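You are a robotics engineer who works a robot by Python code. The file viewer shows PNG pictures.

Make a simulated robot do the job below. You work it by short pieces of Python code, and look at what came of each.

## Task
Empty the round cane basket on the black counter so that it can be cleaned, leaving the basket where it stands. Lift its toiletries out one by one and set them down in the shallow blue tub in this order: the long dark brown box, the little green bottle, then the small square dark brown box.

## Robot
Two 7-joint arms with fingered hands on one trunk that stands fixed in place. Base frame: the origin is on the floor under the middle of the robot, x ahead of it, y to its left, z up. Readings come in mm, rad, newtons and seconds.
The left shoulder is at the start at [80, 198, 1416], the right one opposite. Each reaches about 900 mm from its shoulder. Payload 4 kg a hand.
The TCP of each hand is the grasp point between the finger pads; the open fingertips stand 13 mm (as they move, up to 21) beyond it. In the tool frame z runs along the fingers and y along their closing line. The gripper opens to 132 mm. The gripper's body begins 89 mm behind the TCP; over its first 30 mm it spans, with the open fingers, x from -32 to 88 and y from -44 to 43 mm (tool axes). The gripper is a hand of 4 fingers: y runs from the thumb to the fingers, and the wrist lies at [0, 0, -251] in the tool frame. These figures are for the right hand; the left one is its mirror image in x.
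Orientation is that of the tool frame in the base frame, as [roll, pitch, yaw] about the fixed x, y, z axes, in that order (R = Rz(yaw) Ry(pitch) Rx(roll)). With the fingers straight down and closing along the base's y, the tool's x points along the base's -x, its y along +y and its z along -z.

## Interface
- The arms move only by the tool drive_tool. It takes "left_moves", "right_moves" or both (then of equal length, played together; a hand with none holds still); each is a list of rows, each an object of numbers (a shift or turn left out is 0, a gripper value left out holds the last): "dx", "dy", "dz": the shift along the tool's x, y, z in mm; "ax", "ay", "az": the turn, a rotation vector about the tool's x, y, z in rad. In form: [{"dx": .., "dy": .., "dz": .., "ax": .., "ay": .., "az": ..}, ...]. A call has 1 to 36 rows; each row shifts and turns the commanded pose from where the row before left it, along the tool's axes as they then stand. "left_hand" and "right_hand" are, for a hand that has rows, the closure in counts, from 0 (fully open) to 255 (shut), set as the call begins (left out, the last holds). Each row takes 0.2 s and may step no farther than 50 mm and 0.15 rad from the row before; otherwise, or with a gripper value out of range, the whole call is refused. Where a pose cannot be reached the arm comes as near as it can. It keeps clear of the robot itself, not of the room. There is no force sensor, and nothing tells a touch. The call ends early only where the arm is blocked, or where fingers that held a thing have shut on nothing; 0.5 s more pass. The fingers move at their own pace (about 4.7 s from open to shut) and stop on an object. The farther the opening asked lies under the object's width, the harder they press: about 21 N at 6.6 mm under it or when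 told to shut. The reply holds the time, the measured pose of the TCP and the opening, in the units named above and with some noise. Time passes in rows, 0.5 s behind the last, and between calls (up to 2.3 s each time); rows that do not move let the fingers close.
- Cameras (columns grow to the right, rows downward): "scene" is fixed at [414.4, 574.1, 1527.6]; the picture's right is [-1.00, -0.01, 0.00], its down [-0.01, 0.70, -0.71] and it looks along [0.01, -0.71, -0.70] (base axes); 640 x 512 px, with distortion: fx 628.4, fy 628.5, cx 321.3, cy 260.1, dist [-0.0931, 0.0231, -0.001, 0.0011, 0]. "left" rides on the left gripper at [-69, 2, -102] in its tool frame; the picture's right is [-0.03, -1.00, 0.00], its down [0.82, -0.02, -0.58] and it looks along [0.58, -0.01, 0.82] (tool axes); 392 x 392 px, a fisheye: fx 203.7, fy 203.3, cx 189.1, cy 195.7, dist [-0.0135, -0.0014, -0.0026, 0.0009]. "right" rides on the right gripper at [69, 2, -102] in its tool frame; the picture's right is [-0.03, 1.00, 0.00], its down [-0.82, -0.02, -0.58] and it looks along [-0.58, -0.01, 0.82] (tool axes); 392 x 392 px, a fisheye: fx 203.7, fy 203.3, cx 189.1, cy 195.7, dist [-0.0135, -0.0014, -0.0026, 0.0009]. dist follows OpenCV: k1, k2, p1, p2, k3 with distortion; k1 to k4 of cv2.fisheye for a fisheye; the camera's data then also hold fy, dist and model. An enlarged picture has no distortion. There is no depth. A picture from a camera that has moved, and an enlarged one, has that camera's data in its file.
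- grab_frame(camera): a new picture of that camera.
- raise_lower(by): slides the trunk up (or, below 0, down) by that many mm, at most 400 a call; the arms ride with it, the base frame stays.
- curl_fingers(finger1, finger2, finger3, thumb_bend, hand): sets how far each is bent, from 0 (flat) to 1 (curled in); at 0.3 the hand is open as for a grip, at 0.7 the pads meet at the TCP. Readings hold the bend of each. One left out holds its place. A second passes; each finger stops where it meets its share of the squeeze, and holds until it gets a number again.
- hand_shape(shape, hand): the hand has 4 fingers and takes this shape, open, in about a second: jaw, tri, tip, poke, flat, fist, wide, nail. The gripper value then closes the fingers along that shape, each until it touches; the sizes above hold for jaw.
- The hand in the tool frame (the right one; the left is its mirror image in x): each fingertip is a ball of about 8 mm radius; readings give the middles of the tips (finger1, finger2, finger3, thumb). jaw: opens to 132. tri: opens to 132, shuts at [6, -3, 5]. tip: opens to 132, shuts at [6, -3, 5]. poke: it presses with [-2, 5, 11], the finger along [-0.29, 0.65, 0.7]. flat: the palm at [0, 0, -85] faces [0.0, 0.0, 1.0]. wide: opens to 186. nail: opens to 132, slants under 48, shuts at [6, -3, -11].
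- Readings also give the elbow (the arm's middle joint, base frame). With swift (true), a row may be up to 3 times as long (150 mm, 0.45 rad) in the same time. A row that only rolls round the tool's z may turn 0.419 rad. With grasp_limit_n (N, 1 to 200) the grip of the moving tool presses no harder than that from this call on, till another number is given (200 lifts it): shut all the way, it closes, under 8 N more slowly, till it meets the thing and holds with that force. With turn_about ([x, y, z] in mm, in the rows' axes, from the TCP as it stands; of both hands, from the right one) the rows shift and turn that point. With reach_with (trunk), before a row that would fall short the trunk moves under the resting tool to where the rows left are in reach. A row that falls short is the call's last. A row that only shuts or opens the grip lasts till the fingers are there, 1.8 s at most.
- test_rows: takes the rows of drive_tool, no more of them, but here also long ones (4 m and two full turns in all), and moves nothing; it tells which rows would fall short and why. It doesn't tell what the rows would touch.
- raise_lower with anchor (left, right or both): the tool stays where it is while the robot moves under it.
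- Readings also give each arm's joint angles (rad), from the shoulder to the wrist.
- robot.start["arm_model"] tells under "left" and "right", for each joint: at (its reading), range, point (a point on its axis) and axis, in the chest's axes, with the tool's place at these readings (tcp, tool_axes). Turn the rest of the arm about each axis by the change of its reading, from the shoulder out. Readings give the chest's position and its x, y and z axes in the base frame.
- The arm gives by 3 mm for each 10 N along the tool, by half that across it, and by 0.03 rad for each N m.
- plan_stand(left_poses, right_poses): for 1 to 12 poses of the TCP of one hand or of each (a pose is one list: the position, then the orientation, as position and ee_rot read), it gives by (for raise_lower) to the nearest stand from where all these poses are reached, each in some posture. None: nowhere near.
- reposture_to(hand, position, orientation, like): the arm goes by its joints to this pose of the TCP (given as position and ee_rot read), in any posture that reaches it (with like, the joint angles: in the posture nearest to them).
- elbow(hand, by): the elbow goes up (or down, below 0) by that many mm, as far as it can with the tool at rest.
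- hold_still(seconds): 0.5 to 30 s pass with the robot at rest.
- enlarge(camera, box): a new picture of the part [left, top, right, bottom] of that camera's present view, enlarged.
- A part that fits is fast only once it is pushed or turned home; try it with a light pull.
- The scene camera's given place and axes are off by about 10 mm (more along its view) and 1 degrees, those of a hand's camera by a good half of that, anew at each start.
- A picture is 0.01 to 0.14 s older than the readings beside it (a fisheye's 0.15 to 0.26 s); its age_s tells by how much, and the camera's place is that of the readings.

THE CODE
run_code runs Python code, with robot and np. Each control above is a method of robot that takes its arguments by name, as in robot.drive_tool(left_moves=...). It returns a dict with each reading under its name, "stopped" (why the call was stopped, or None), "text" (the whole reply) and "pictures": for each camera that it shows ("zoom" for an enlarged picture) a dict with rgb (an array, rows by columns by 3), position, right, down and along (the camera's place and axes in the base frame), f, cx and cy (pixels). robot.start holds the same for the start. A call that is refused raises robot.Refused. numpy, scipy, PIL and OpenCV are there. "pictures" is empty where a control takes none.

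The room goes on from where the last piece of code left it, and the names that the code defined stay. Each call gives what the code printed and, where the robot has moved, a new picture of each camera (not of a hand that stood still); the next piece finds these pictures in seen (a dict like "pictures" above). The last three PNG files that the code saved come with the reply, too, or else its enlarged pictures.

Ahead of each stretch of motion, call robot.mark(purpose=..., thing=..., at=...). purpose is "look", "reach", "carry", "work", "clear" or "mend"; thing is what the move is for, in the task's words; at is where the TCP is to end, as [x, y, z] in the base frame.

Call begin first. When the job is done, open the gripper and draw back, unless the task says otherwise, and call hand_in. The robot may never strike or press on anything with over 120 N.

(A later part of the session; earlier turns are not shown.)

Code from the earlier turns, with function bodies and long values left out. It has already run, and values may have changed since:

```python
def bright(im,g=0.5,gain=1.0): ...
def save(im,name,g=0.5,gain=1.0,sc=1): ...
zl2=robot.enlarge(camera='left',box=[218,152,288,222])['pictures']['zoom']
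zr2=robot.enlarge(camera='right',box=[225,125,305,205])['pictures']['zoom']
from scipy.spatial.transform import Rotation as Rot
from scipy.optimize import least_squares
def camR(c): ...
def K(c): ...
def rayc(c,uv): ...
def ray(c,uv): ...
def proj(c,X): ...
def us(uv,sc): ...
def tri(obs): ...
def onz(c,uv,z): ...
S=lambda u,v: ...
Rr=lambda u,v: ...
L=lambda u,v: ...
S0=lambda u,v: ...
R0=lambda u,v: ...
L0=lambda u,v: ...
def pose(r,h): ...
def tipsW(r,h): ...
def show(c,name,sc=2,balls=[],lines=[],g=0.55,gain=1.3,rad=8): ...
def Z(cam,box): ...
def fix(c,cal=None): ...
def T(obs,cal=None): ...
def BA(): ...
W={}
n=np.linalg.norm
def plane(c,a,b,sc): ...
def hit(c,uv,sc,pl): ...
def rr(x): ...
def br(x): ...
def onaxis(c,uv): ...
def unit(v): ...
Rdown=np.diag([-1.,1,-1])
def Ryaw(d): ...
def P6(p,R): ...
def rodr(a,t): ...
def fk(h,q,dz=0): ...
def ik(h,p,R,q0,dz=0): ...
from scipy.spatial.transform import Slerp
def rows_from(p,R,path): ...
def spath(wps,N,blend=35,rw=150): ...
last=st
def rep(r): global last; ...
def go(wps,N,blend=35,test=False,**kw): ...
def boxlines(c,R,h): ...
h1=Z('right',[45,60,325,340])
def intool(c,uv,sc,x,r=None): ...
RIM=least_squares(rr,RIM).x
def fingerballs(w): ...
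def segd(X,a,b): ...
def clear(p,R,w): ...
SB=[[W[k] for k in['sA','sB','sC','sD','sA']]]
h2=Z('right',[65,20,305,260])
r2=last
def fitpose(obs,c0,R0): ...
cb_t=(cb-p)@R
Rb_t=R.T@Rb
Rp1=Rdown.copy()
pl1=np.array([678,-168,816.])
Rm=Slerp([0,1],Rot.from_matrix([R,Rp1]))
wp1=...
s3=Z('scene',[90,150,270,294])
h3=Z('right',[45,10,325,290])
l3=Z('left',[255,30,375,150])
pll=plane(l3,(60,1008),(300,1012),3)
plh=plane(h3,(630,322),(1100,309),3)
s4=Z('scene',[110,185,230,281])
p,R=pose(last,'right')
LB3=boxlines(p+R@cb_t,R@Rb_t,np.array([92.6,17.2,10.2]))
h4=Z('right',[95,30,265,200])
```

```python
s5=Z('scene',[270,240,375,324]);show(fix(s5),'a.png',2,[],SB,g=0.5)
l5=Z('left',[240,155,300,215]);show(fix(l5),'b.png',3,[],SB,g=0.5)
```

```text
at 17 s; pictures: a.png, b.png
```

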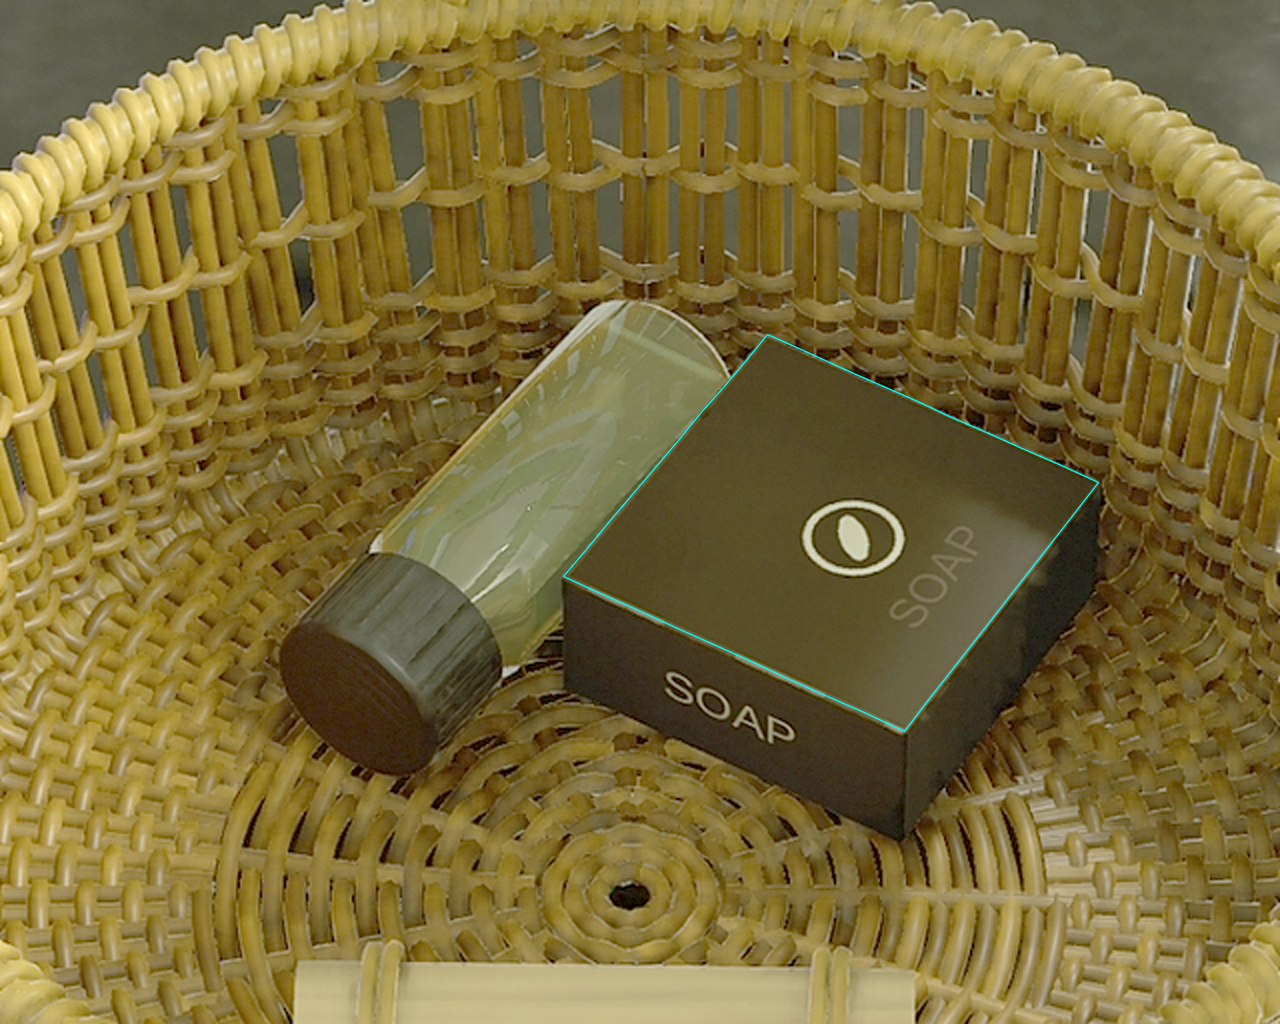

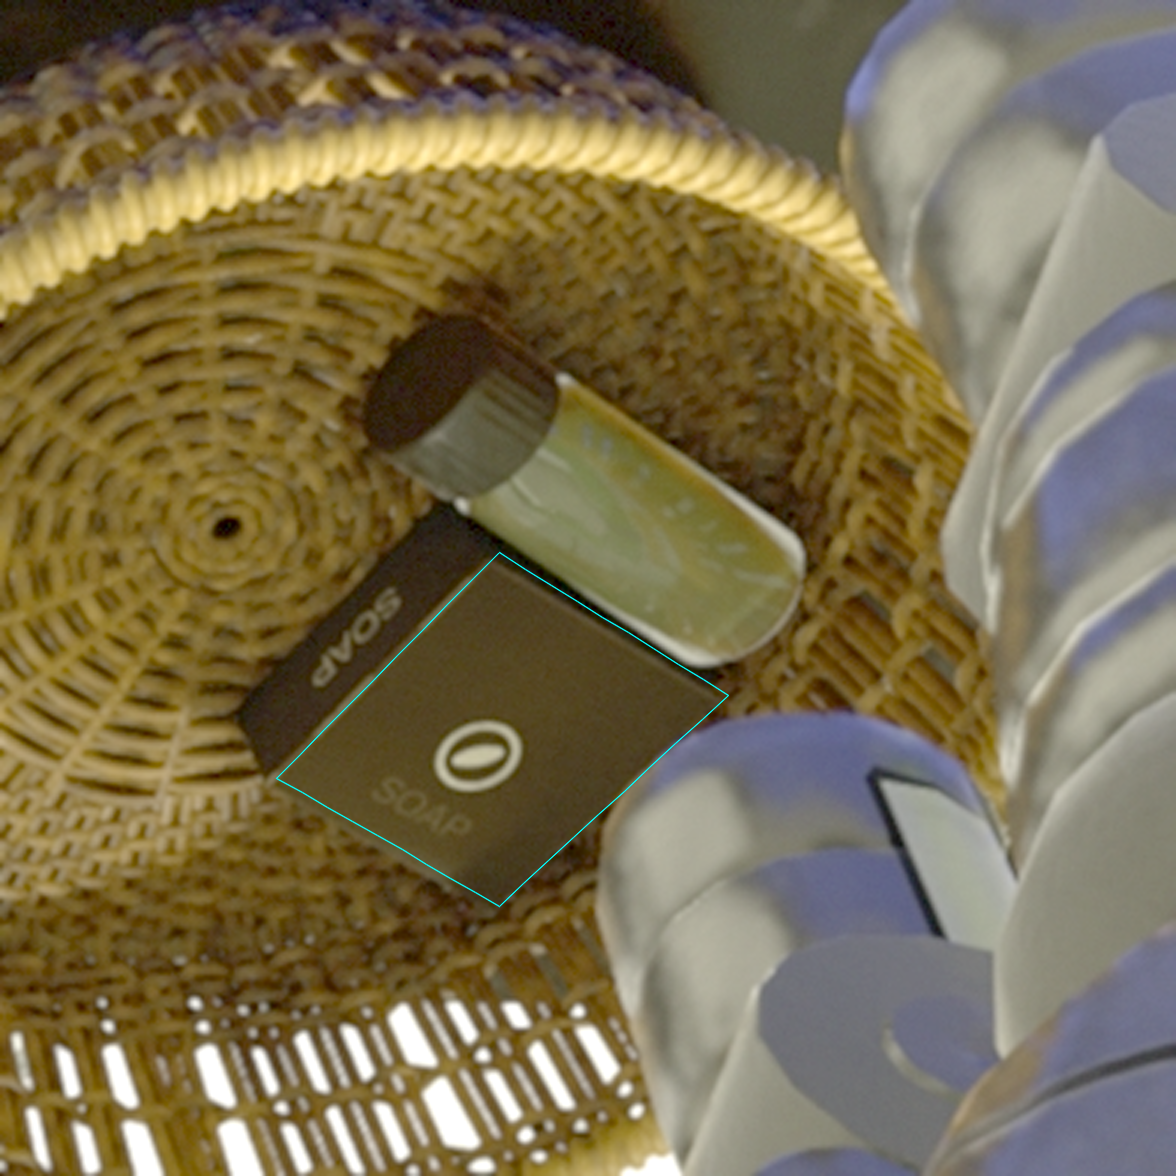

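```python
r4=last
print('PIP',intool(h2,(910,927),3,29,r2),'DIP',intool(h2,(770,829),3,28,r2),intool(h4,(921,1004),3,28),intool(h4,(266,1044),3,28))
print('hole',T([(s5,us((629,895),2)),Rr(566,551),(h1,us((470,298),3)),(h2,us((361,718),3))]))
capend=T([(s5,us((354,698),2)),L(727,365)]);print('cap end',capend)
sil=[plane(s5,(375,540),(590,312),2),plane(s5,(520,668),(560,622),2),plane(zl2,(860,360),(1062,499),3),plane(zl2,(757,483),(955,619),3),plane(zr2,(185,718),(320,790),3)]
def br(x):
    a=np.array([x[0],-66,x[1]]);b=np.array([x[2],-108,x[3]])
    return [abs((a-o)@nn)-x[4] for o,nn in sil]+[(abs((b-o)@nn)-x[4])*w_ for (o,nn),w_ in zip(sil,[1,.1,1,1,.5])]
s=least_squares(br,[452,816,425,816,12]);print(s.x,s.fun);BX=s.x
a=np.array([BX[0],-66,BX[1]]);b=np.array([BX[2],-108,BX[3]]);ub=unit(a-b);ce=a+ub*((capend[0]-a)@ub);print(ub,ce,'cap end past soap',(ce-W['sA'])@ub)
def botlines(ce,ub):
    e1=unit(np.cross(ub,[0,0.01,1]));e2=np.cross(ub,e1);t=np.linspace(0,2*np.pi,25)[:,None]
    return [ce-ub*d+r_*(np.cos(t)*e1+np.sin(t)*e2) for d,r_ in[(0,11.7),(15.5,11.7),(68,12.7)]]
BL=botlines(ce,ub)
show(fix(s5),'a.png',2,[],SB+BL,g=0.5);show(fix(zr2),'b.png',3,[],SB+BL);show(fix(zl2),'c.png',3,[],SB+BL)
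sc_=(W['sA']+W['sB']+W['sC']+W['sD'])/4-[0,0,10]
su=unit((W['sA']-W['sD']+W['sB']-W['sC'])*[1,1,0]);sn=np.cross(su,[0,0,1]);RS=np.c_[sn,su,[0,0,1]];print(sc_,su,sn)
def fingerpts(w):
    t=w/2+8
    dip=np.array([np.interp(t,[8,22,34,74],[24,36,46,76]),np.interp(t,[8,22,34,74],[-11,-13,-15,-20])]);pip=np.array([np.interp(t,[8,22,34,74],[41,48,53,64]),np.interp(t,[8,34,74],[-42,-45.5,-51])])
    ch=[np.r_[t,5,8],np.r_[dip,9],np.r_[pip,10.5],np.r_[34,-90,11]]
    b=np.concatenate([np.linspace(ch[i],ch[i+1],8) for i in range(3)]);b=np.c_[np.zeros(len(b)),b]
    th=np.linspace(0,2*np.pi,16,endpoint=False)
    ring=[np.c_[np.full(16,sx*hw),c[0]+r_*np.cos(th),c[1]+r_*np.sin(th),np.zeros(16)] for c,r_,hw in[(dip,9,9),(pip,10.5,10)] for sx in(-1,1)]
    b=np.concatenate([b]+ring)
    return [b*[1,sg,1,1]+[x,0,0,0] for x,sg in[(18,1),(-18,1),(-18,-1),(18,-1)]]
def clear2(p,R,w):
    out={}
    cam=np.array([[x,y,z,2] for x,z in[(74,-104),(88,-125),(58,-113)] for y in(-12,2,15)],float)
    for nm,B in zip(['f1','f2','f3','th','cam'],fingerpts(w)+[cam]):
        X=p+B[:,:3]@R.T;r=B[:,3];rad=n(X[:,:2]-RIM[:2],axis=1)
        wall=np.where(X[:,2]<RIM[2],85+(X[:,2]-815)*7/48-rad,99)-r
        q=np.abs((X-sc_)@RS)-[24.6,24.6,10]
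        out[nm]=np.array([min((np.hypot(rad-RIM[3],X[:,2]-RIM[2])-4.5-r).min(),wall.min()),min((segd(X,W['hL_near'],W['hL_far'])-8-r).min(),(segd(X,W['hR_near'],W['hR_near']+[66,0,0])-8-r).min()),(n(np.maximum(q,0),axis=1)+np.minimum(q.max(1),0)-r).min(),(X[:,2]-r).min()-803.5])
    return out
uh=unit(ub*[1,1,0]);nh=np.cross(uh,[0,0,1]);yawb=np.degrees(np.arctan2(uh[1],uh[0]))
def bgrasp(lean,pitch,back,up,dyaw=0):
    R=Rot.from_rotvec(-uh*np.radians(lean)).as_matrix()@Rot.from_rotvec(nh*np.radians(pitch)).as_matrix()@Ryaw(yawb+dyaw)
    return ce-ub*back+[0,0,up]-R@[18,0,5],R
print('wall handle soap floor')
for lean in(0,10,13,16):
  for pitch in(0,6):
    p,R=bgrasp(lean,pitch,10,2);print(lean,pitch,p,-R[:,2],{k:v.round().tolist() for k,v in clear2(p,R,33).items()})
```

```text
PIP [ 29.     45.771 -45.999] DIP [ 28.     35.017 -16.257] [ 28.     35.232 -12.996] [ 28.    -30.71  -17.877]
hole (array([426.475, -31.449, 801.462]), array([0.378, 0.844, 0.412, 1.403]))
cap end (array([460.85 , -51.038, 815.542]), array([0.052, 0.052]))
[450.943 814.67  424.247 814.4    12.587] [-0.307 -0.393 -0.013 -0.011 -0.087 -0.361 -0.128  0.327  0.44   0.837]
[0.536 0.844 0.005] [460.57  -50.854 814.767] cap end past soap 24.978626444915246
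[401.277 -73.048 814.212] [ 0.509  0.861 -0.   ] [ 0.861 -0.509  0.   ]
wall handle soap floor
0 0 [464.861 -44.103 821.713] [-0. -0.  1.] {'f1': [60.0, 70.0, 7.0, 5.0], 'f2': [46.0, 51.0, 43.0, 5.0], 'f3': [-13.0, 73.0, 56.0, 5.0], 'th': [-8.0, 37.0, 34.0, 5.0], 'cam': [57.0, 25.0, 100.0, 120.0]}
0 6 [464.528 -44.627 823.567] [-0.056 -0.088  0.995] {'f1': [60.0, 61.0, 6.0, 5.0], 'f2': [46.0, 54.0, 42.0, 9.0], 'f3': [-9.0, 65.0, 56.0, 9.0], 'th': [-9.0, 29.0, 34.0, 5.0], 'cam': [49.0, 15.0, 93.0, 114.0]}
10 0 [464.129 -43.637 821.637] [-0.147  0.093  0.985] {'f1': [58.0, 77.0, 7.0, 1.0], 'f2': [44.0, 47.0, 43.0, 1.0], 'f3': [-2.0, 74.0, 56.0, 9.0], 'th': [4.0, 38.0, 33.0, 9.0], 'cam': [60.0, 30.0, 95.0, 116.0]}
10 6 [463.524 -43.988 823.463] [-0.202  0.004  0.979] {'f1': [55.0, 69.0, 5.0, 1.0], 'f2': [46.0, 53.0, 41.0, 5.0], 'f3': [0.0, 66.0, 55.0, 13.0], 'th': [2.0, 31.0, 33.0, 9.0], 'cam': [49.0, 20.0, 89.0, 110.0]}
13 0 [463.912 -43.499 821.585] [-0.19   0.121  0.974] {'f1': [56.0, 75.0, 7.0, -0.0], 'f2': [42.0, 45.0, 43.0, -0.0], 'f3': [-0.0, 74.0, 56.0, 11.0], 'th': [6.0, 39.0, 33.0, 11.0], 'cam': [58.0, 32.0, 93.0, 114.0]}
13 6 [463.227 -43.8   823.391] [-0.245  0.032  0.969] {'f1': [53.0, 71.0, 5.0, -0.0], 'f2': [46.0, 52.0, 41.0, 3.0], 'f3': [2.0, 67.0, 55.0, 14.0], 'th': [5.0, 32.0, 33.0, 11.0], 'cam': [48.0, 21.0, 87.0, 108.0]}
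16 0 [463.698 -43.363 821.519] [-0.233  0.148  0.961] {'f1': [53.0, 73.0, 7.0, -2.0], 'f2': [40.0, 43.0, 43.0, -2.0], 'f3': [1.0, 74.0, 56.0, 12.0], 'th': [8.0, 38.0, 33.0, 12.0], 'cam': [56.0, 34.0, 91.0, 112.0]}
16 6 [462.934 -43.613 823.301] [-0.287  0.059  0.956] {'f1': [51.0, 73.0, 5.0, -2.0], 'f2': [44.0, 50.0, 41.0, 2.0], 'f3': [4.0, 68.0, 55.0, 16.0], 'th': [7.0, 33.0, 33.0, 12.0], 'cam': [46.0, 22.0, 85.0, 106.0]}
at 17 s; pictures: a.png, b.png, c.png
```

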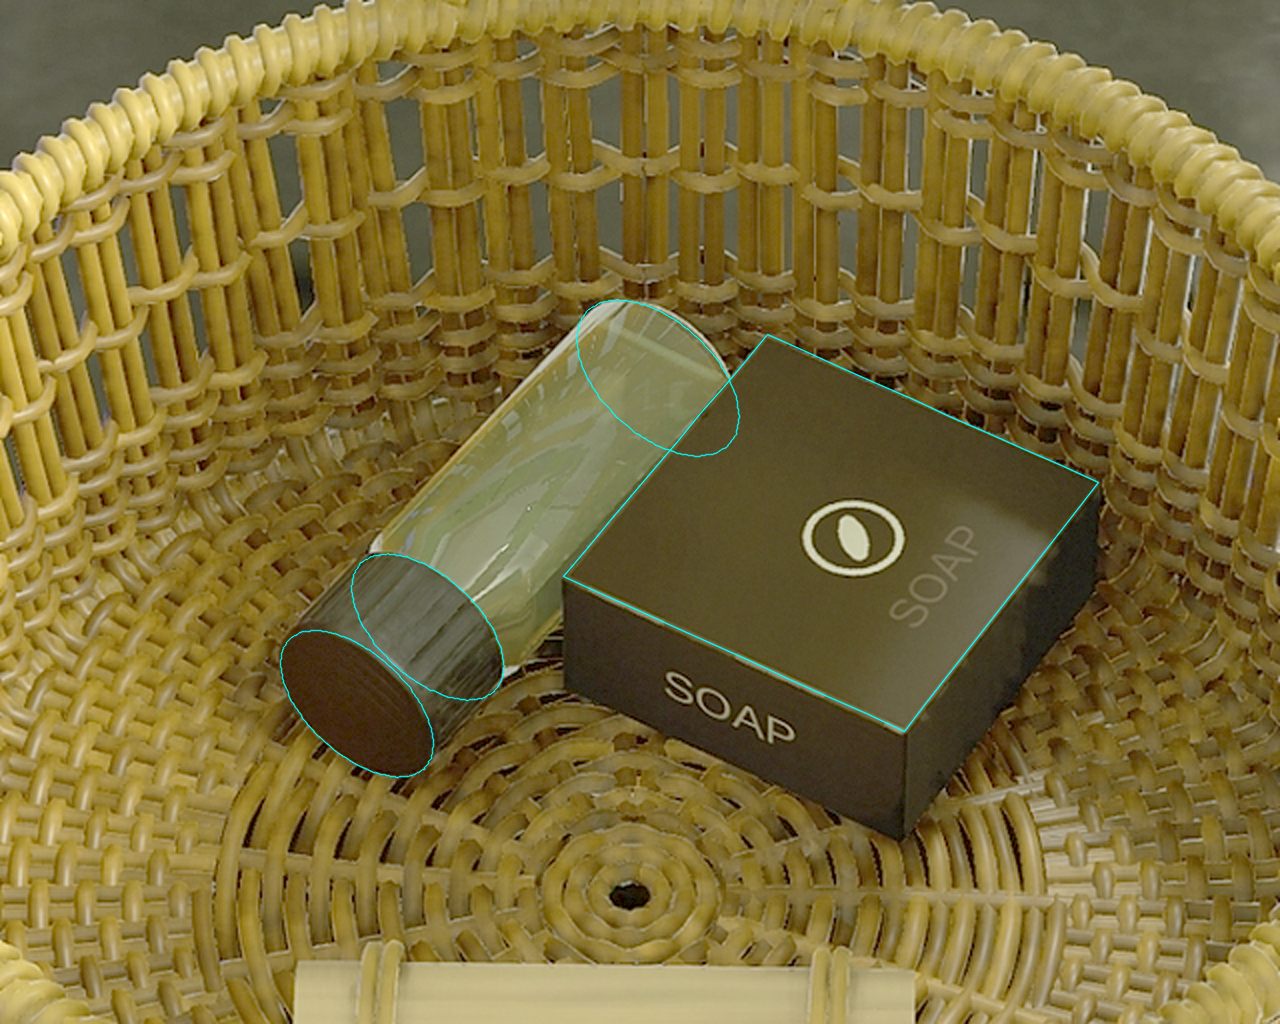

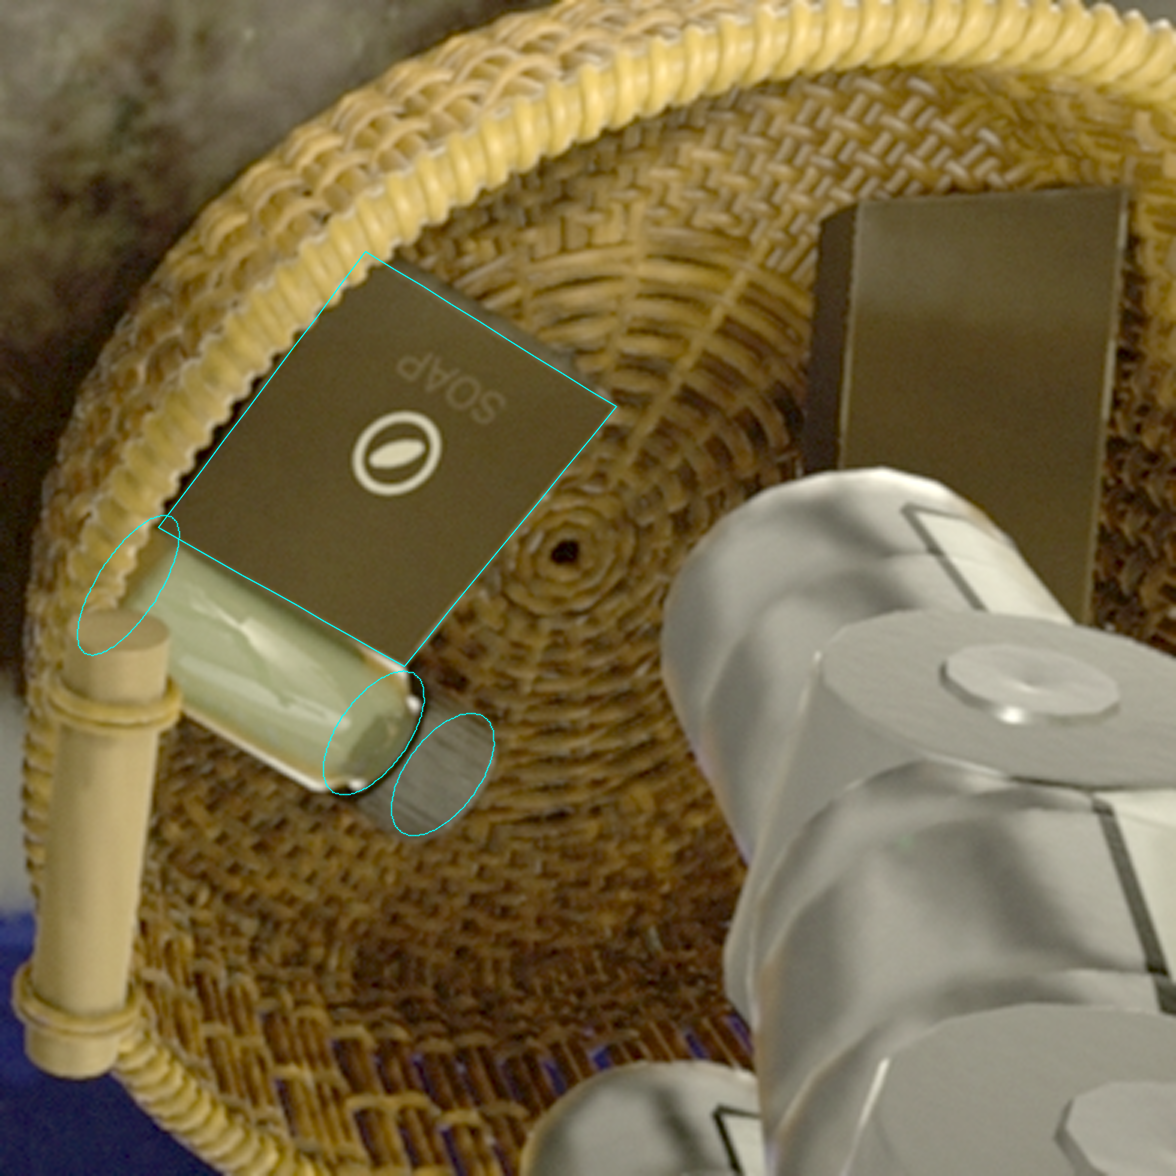

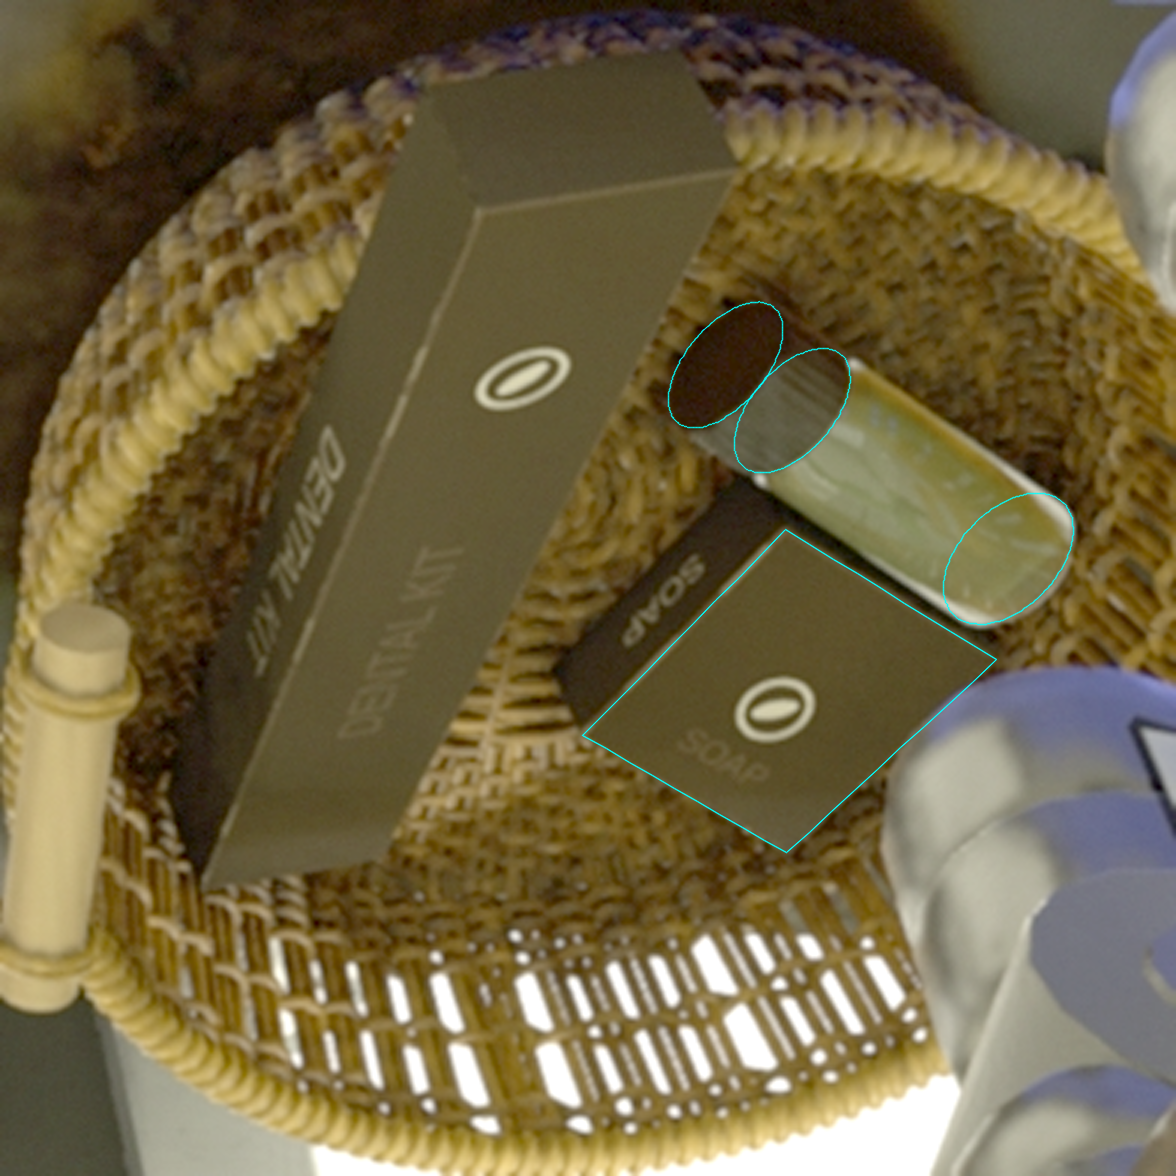

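```python
p,R=pose(last,'right')
up1=np.array([668,-160,915.])
robot.mark(purpose='clear',thing='long dark brown box',at=up1.tolist())
path=[(p+[0,0,1.5],R),(p+[0,0,3],R),(p+[0,0,4],R)]+spath([(p+[0,0,4],R),(p+[0,0,45],R),(up1,Ryaw(6))],7,20)
r=robot.drive_tool(right_moves=rows_from(p,R,path),right_hand=162);rep(r)
g2,Rg2=bgrasp(14,5,11,1.5)
if r['stopped'] is None:
    robot.mark(purpose='reach',thing='little green bottle',at=g2.tolist())
    r=go([(np.array([590,-115,935.]),Ryaw(26)),(g2-105*Rg2[:,2],Rg2),(g2-40*Rg2[:,2],Rg2)],16,right_hand=188,grasp_limit_n=200)
    print(P6(g2-40*Rg2[:,2],Rg2))
r6=last
s6=Z('scene',[245,205,395,325]);show(fix(s6),'a.png',2,tipsW(last,'right'),SB+BL)
h6=Z('right',[95,70,265,240]);show(fix(h6),'b.png',3,tipsW(last,'right'),SB+BL)
l6=Z('left',[220,145,300,225]);show(fix(l6),'c.png',3,tipsW(last,'right'),SB+BL)
```

```text
stopped None t 19.8
  right_position [667.3, -160.6, 910.2]
  right_ee_rot [3.139, -0.005, -3.038]
  right_width 49.4
  right_bend [0.56, 0.55, 0.56, 0.55]
  right_fingertips [[18.1, 31.9, 5.7], [-17.7, 33.0, 4.6], [-18.1, -32.4, 5.0], [18.5, -31.8, 5.1]]
  right_joint angles [-0.065, 0.747, 0.337, 0.695, 2.347, 2.227, 0.737]
  left_position [621.5, 138.3, 1134.7]
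  chest position [4.5, -0.5, 1305.5]
stopped None t 24.0
  right_position [454.9, -42.8, 859.4]
  right_ee_rot [-2.896, 0.086, -2.114]
  right_width 33.7
  right_bend [0.59, 0.59, 0.59, 0.6]
  right_fingertips [[18.7, 24.7, 4.1], [-18.3, 24.8, 4.9], [-18.5, -24.5, 4.3], [17.9, -25.1, 6.3]]
  right_joint angles [-0.501, -0.36, 0.876, 1.447, 2.196, 2.192, 0.234]
  left_position [619.9, 137.8, 1135.0]
  chest position [3.4, 0.2, 1305.7]
[452.7113386283295, -42.29304752026981, 861.226664713917, -2.8963501064115613, 0.08466796783556663, -2.115835975913236]
at 24 s; pictures: scene, right, a.png, b.png, c.png
```

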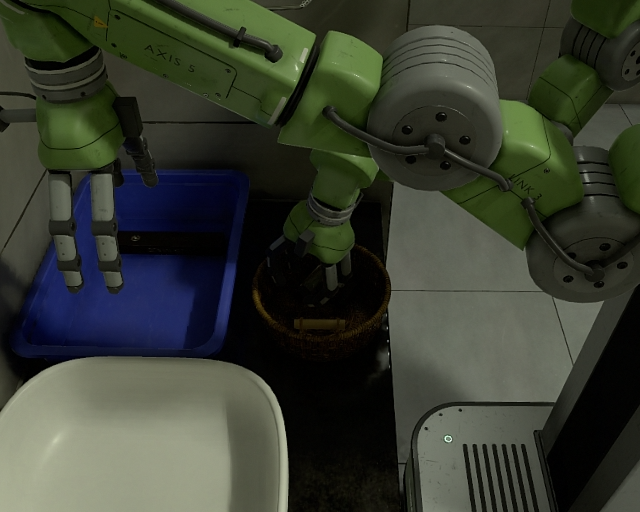

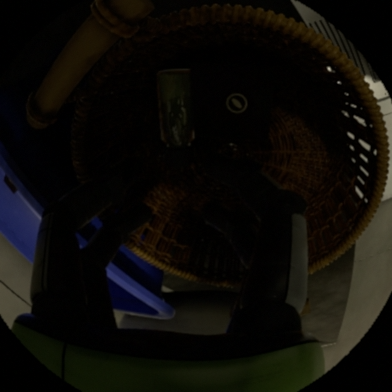

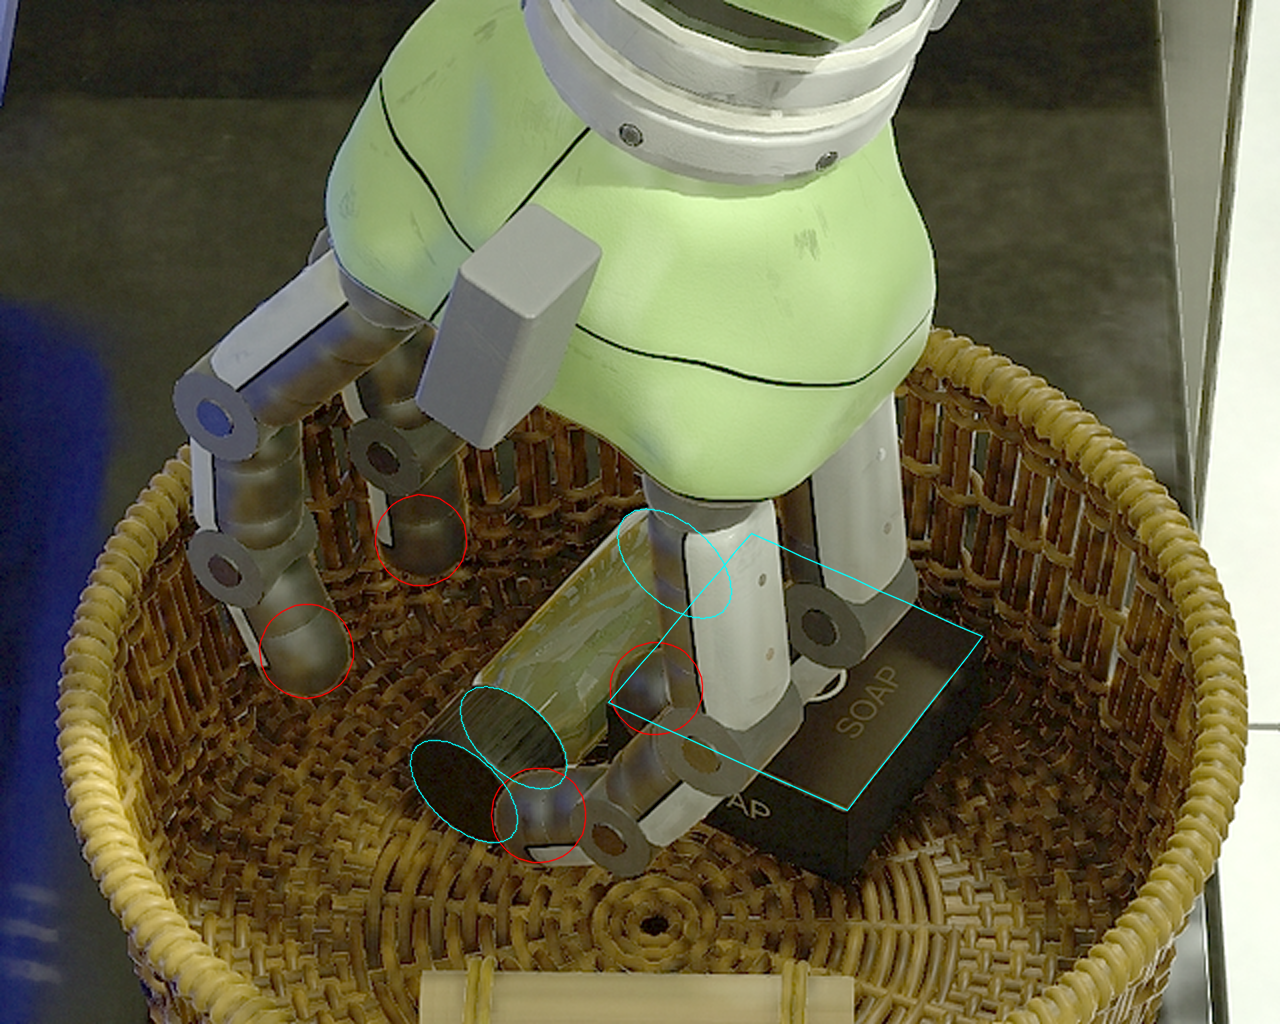

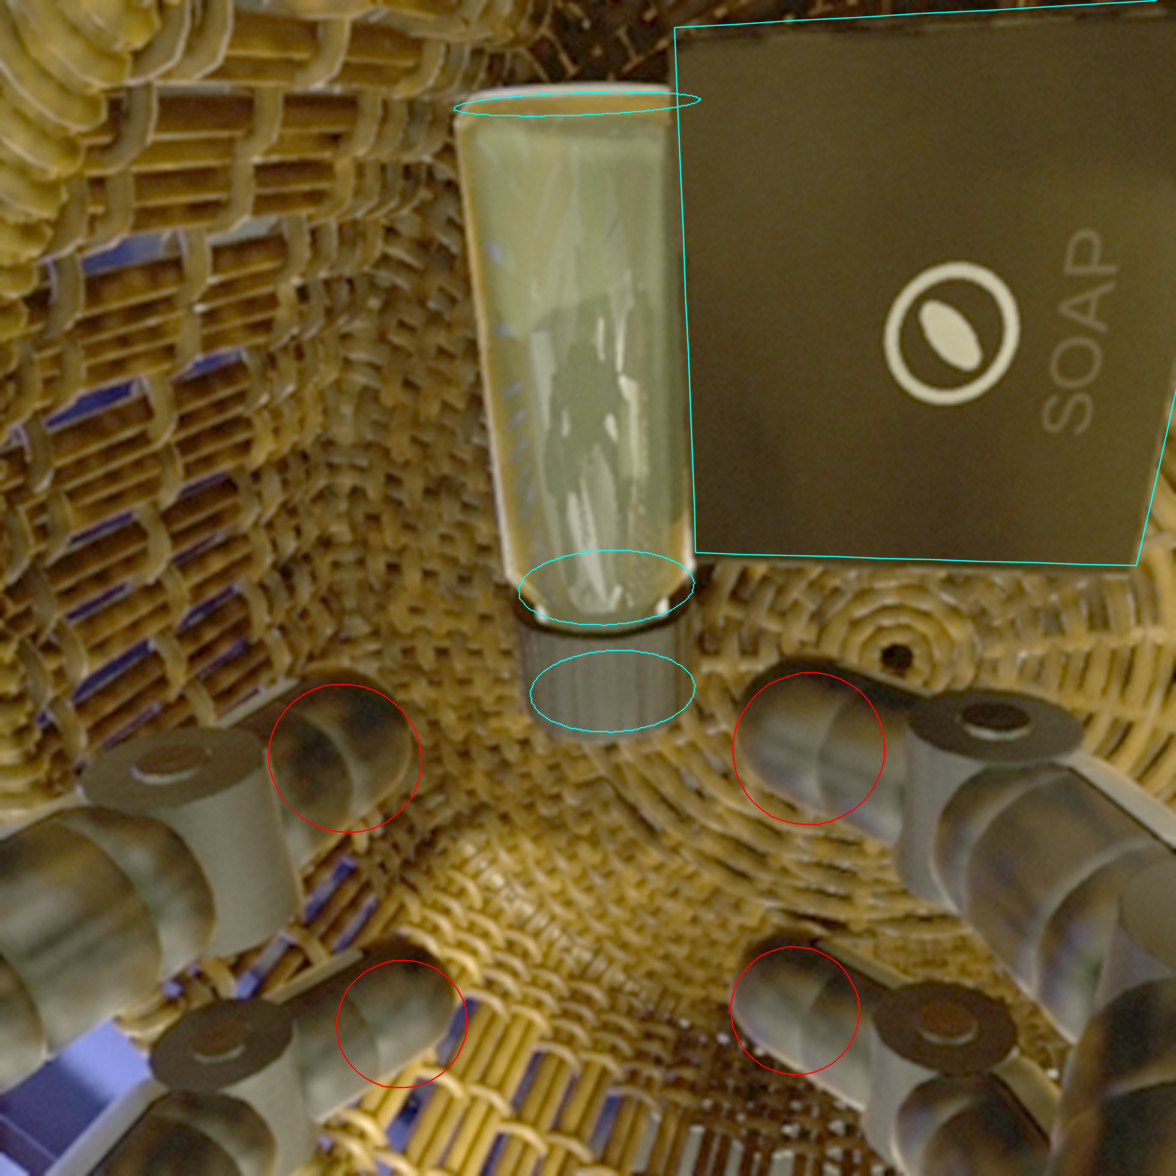

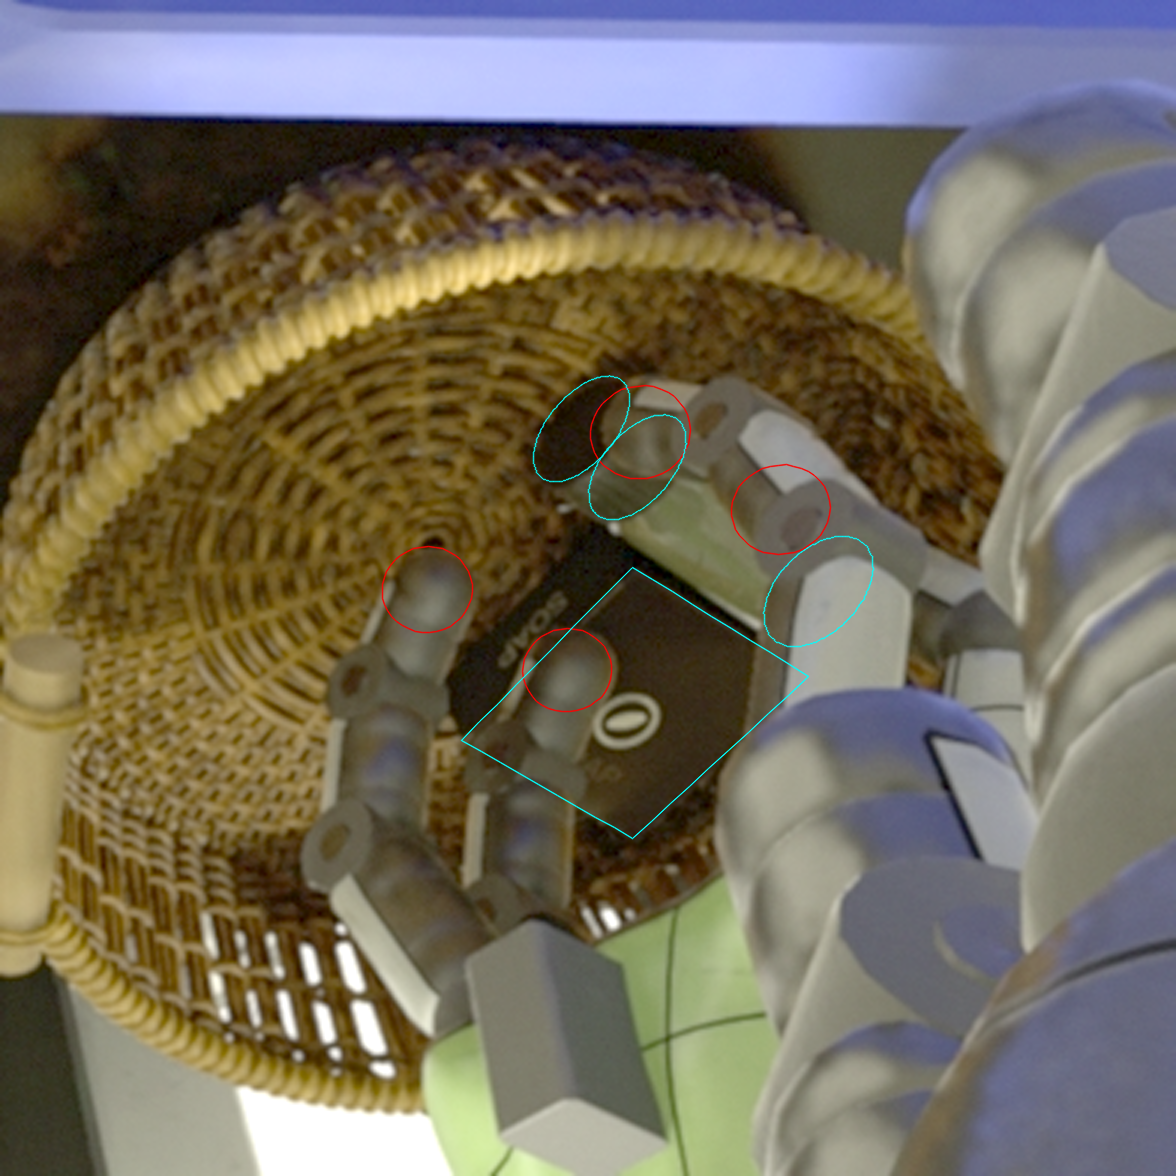

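```python
g2,Rg2=bgrasp(14,5,10,1.5)
r=go([(g2,Rg2)],7);print(P6(g2,Rg2))
p,R=pose(last,'right');print({k:v.round().tolist() for k,v in clear2(p,R,last['right_width']).items()})
print((tipsW(last,'right')-ce)@np.c_[uh,nh,[0,0,1]])
s7=Z('scene',[245,225,395,345]);show(fix(s7),'a.png',2,tipsW(last,'right'),SB+BL)
h7=Z('right',[95,70,265,240]);show(fix(h7),'b.png',3,tipsW(last,'right'),SB+BL)
l7=Z('left',[220,145,300,225]);show(fix(l7),'c.png',3,tipsW(last,'right'),SB+BL)
```

```text
stopped None t 25.6
  right_position [460.1, -42.2, 824.7]
  right_ee_rot [-2.898, 0.086, -2.116]
  right_width 33.9
  right_bend [0.61, 0.59, 0.59, 0.6]
  right_fingertips [[17.9, 22.9, 4.2], [-18.3, 24.8, 4.9], [-18.5, -24.5, 4.3], [17.9, -25.1, 6.3]]
  right_joint angles [-0.49, -0.305, 0.77, 1.41, 2.279, 2.059, 0.319]
  left_position [620.6, 139.4, 1135.9]
  chest position [1.9, 0.1, 1307.4]
[463.2535503150209, -43.67814976936343, 822.567942553611, -2.8963501064115613, 0.08466796783556663, -2.115835975913236]
{'f1': [50.0, 74.0, 5.0, 1.0], 'f2': [43.0, 49.0, 41.0, 4.0], 'f3': [5.0, 68.0, 53.0, 16.0], 'th': [9.0, 33.0, 30.0, 13.0], 'cam': [50.0, 25.0, 89.0, 110.0]}
[[-10.399 -25.888  -1.168]
 [ 25.722 -28.322   0.808]
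 [ 25.851  19.386  13.252]
 [-10.23   21.208   8.336]]
at 26 s; pictures: scene, right, a.png, b.png, c.png
```

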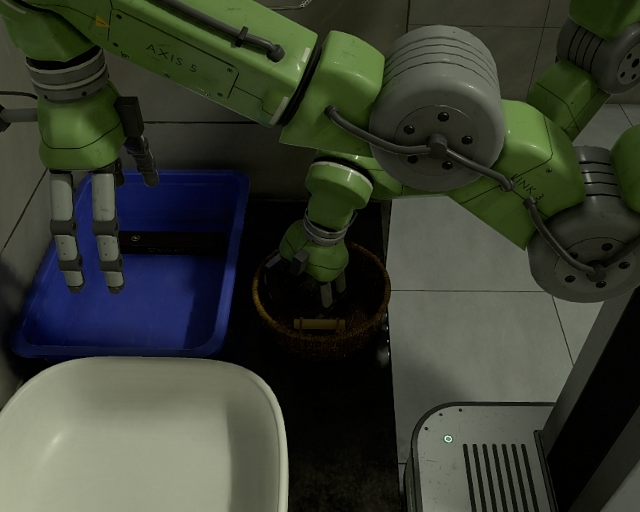

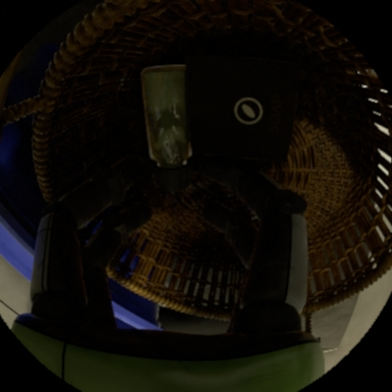

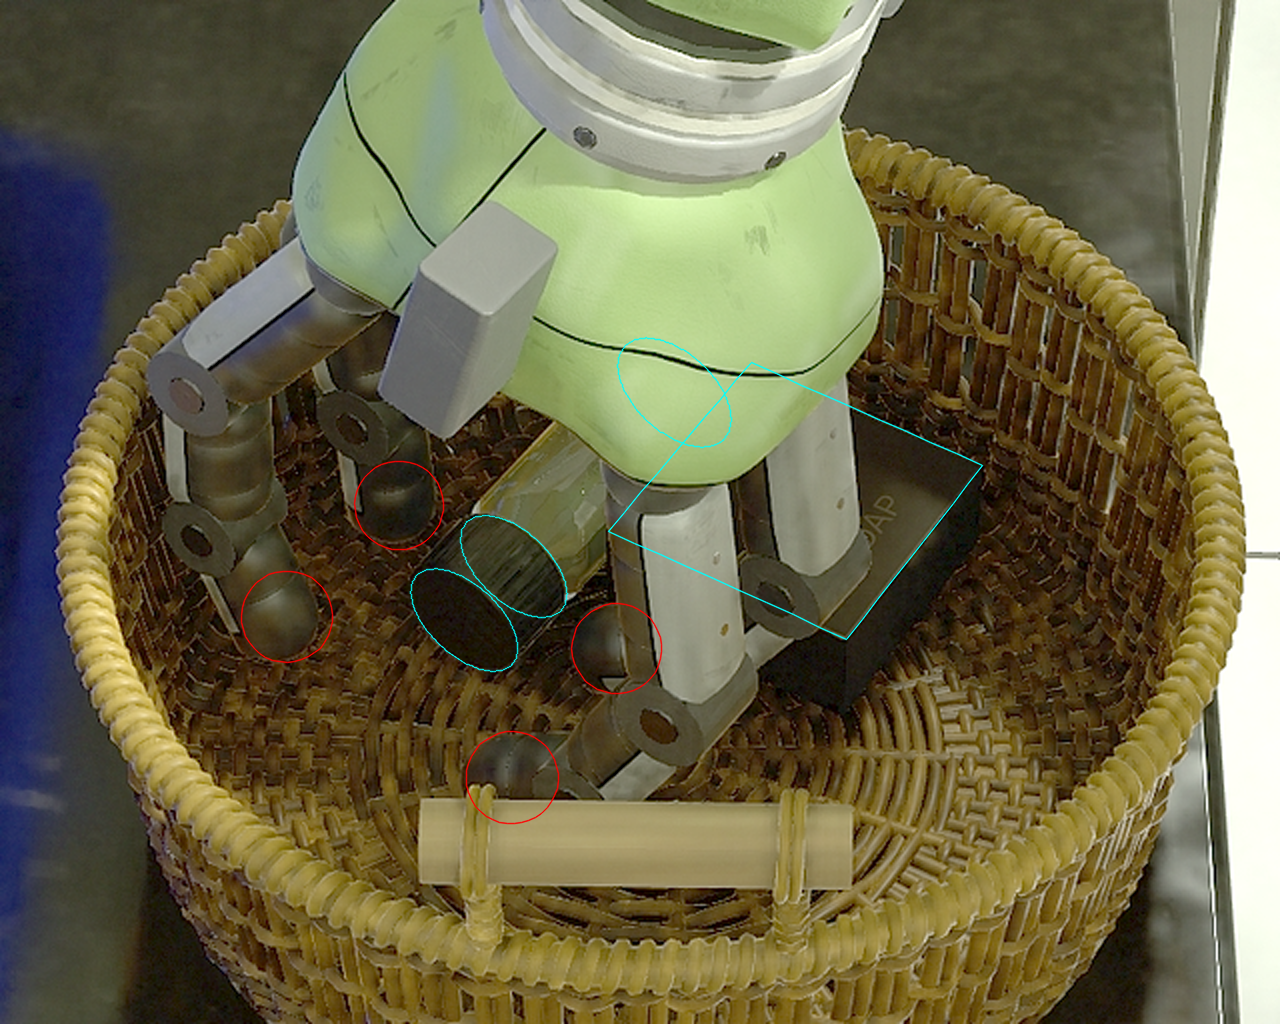

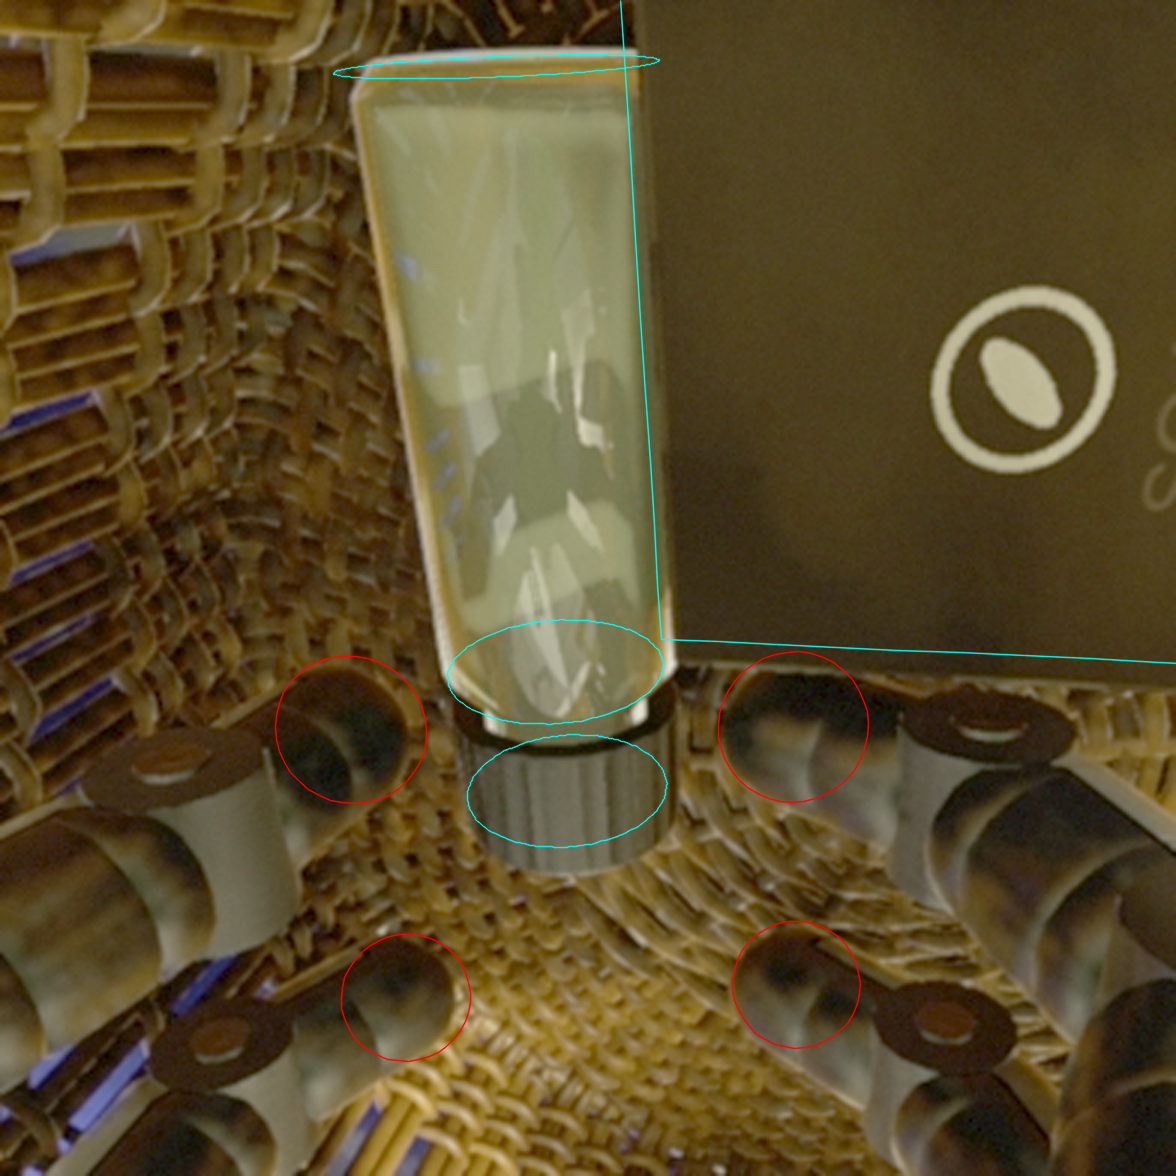

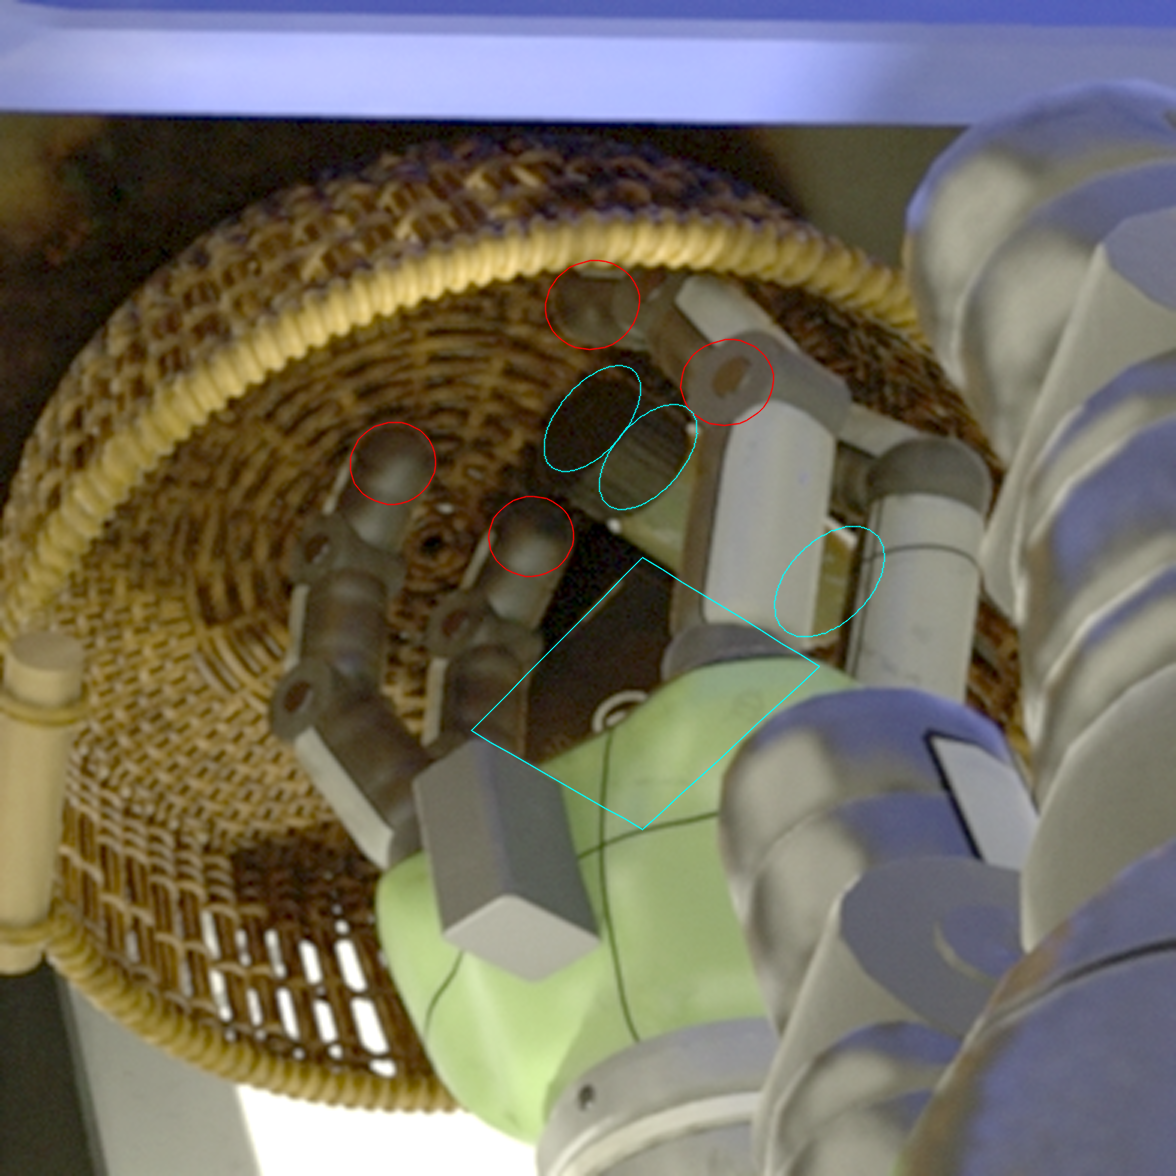

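```python
r7=last
r=robot.drive_tool(right_moves=[{}]*4,right_hand=255);rep(r)
print((tipsW(last,'right')-ce)@np.c_[uh,nh,[0,0,1]])
s8=Z('scene',[245,225,395,345]);show(fix(s8),'a.png',2,tipsW(last,'right'),SB+BL)
h8=Z('right',[95,70,265,240]);show(fix(h8),'b.png',3,tipsW(last,'right'),SB+BL)
```

```text
stopped None t 27.9
  right_position [461.8, -41.9, 823.0]
  right_ee_rot [-2.898, 0.086, -2.116]
  right_width 14.0
  right_bend [0.65, 0.71, 0.72, 0.64]
  right_fingertips [[17.7, 16.5, 3.6], [-17.8, 6.0, 4.1], [-17.4, -3.8, 4.3], [17.2, -15.9, 3.5]]
  right_joint angles [-0.49, -0.304, 0.764, 1.41, 2.283, 2.053, 0.323]
  left_position [619.4, 139.2, 1135.4]
  chest position [1.8, -0.0, 1306.3]
[[ -9.09  -18.55   -0.733]
 [ 26.312  -8.98    4.356]
 [ 25.928   0.589   6.483]
 [ -8.612  12.867   7.192]]
at 28 s; pictures: scene, right, a.png, b.png
```

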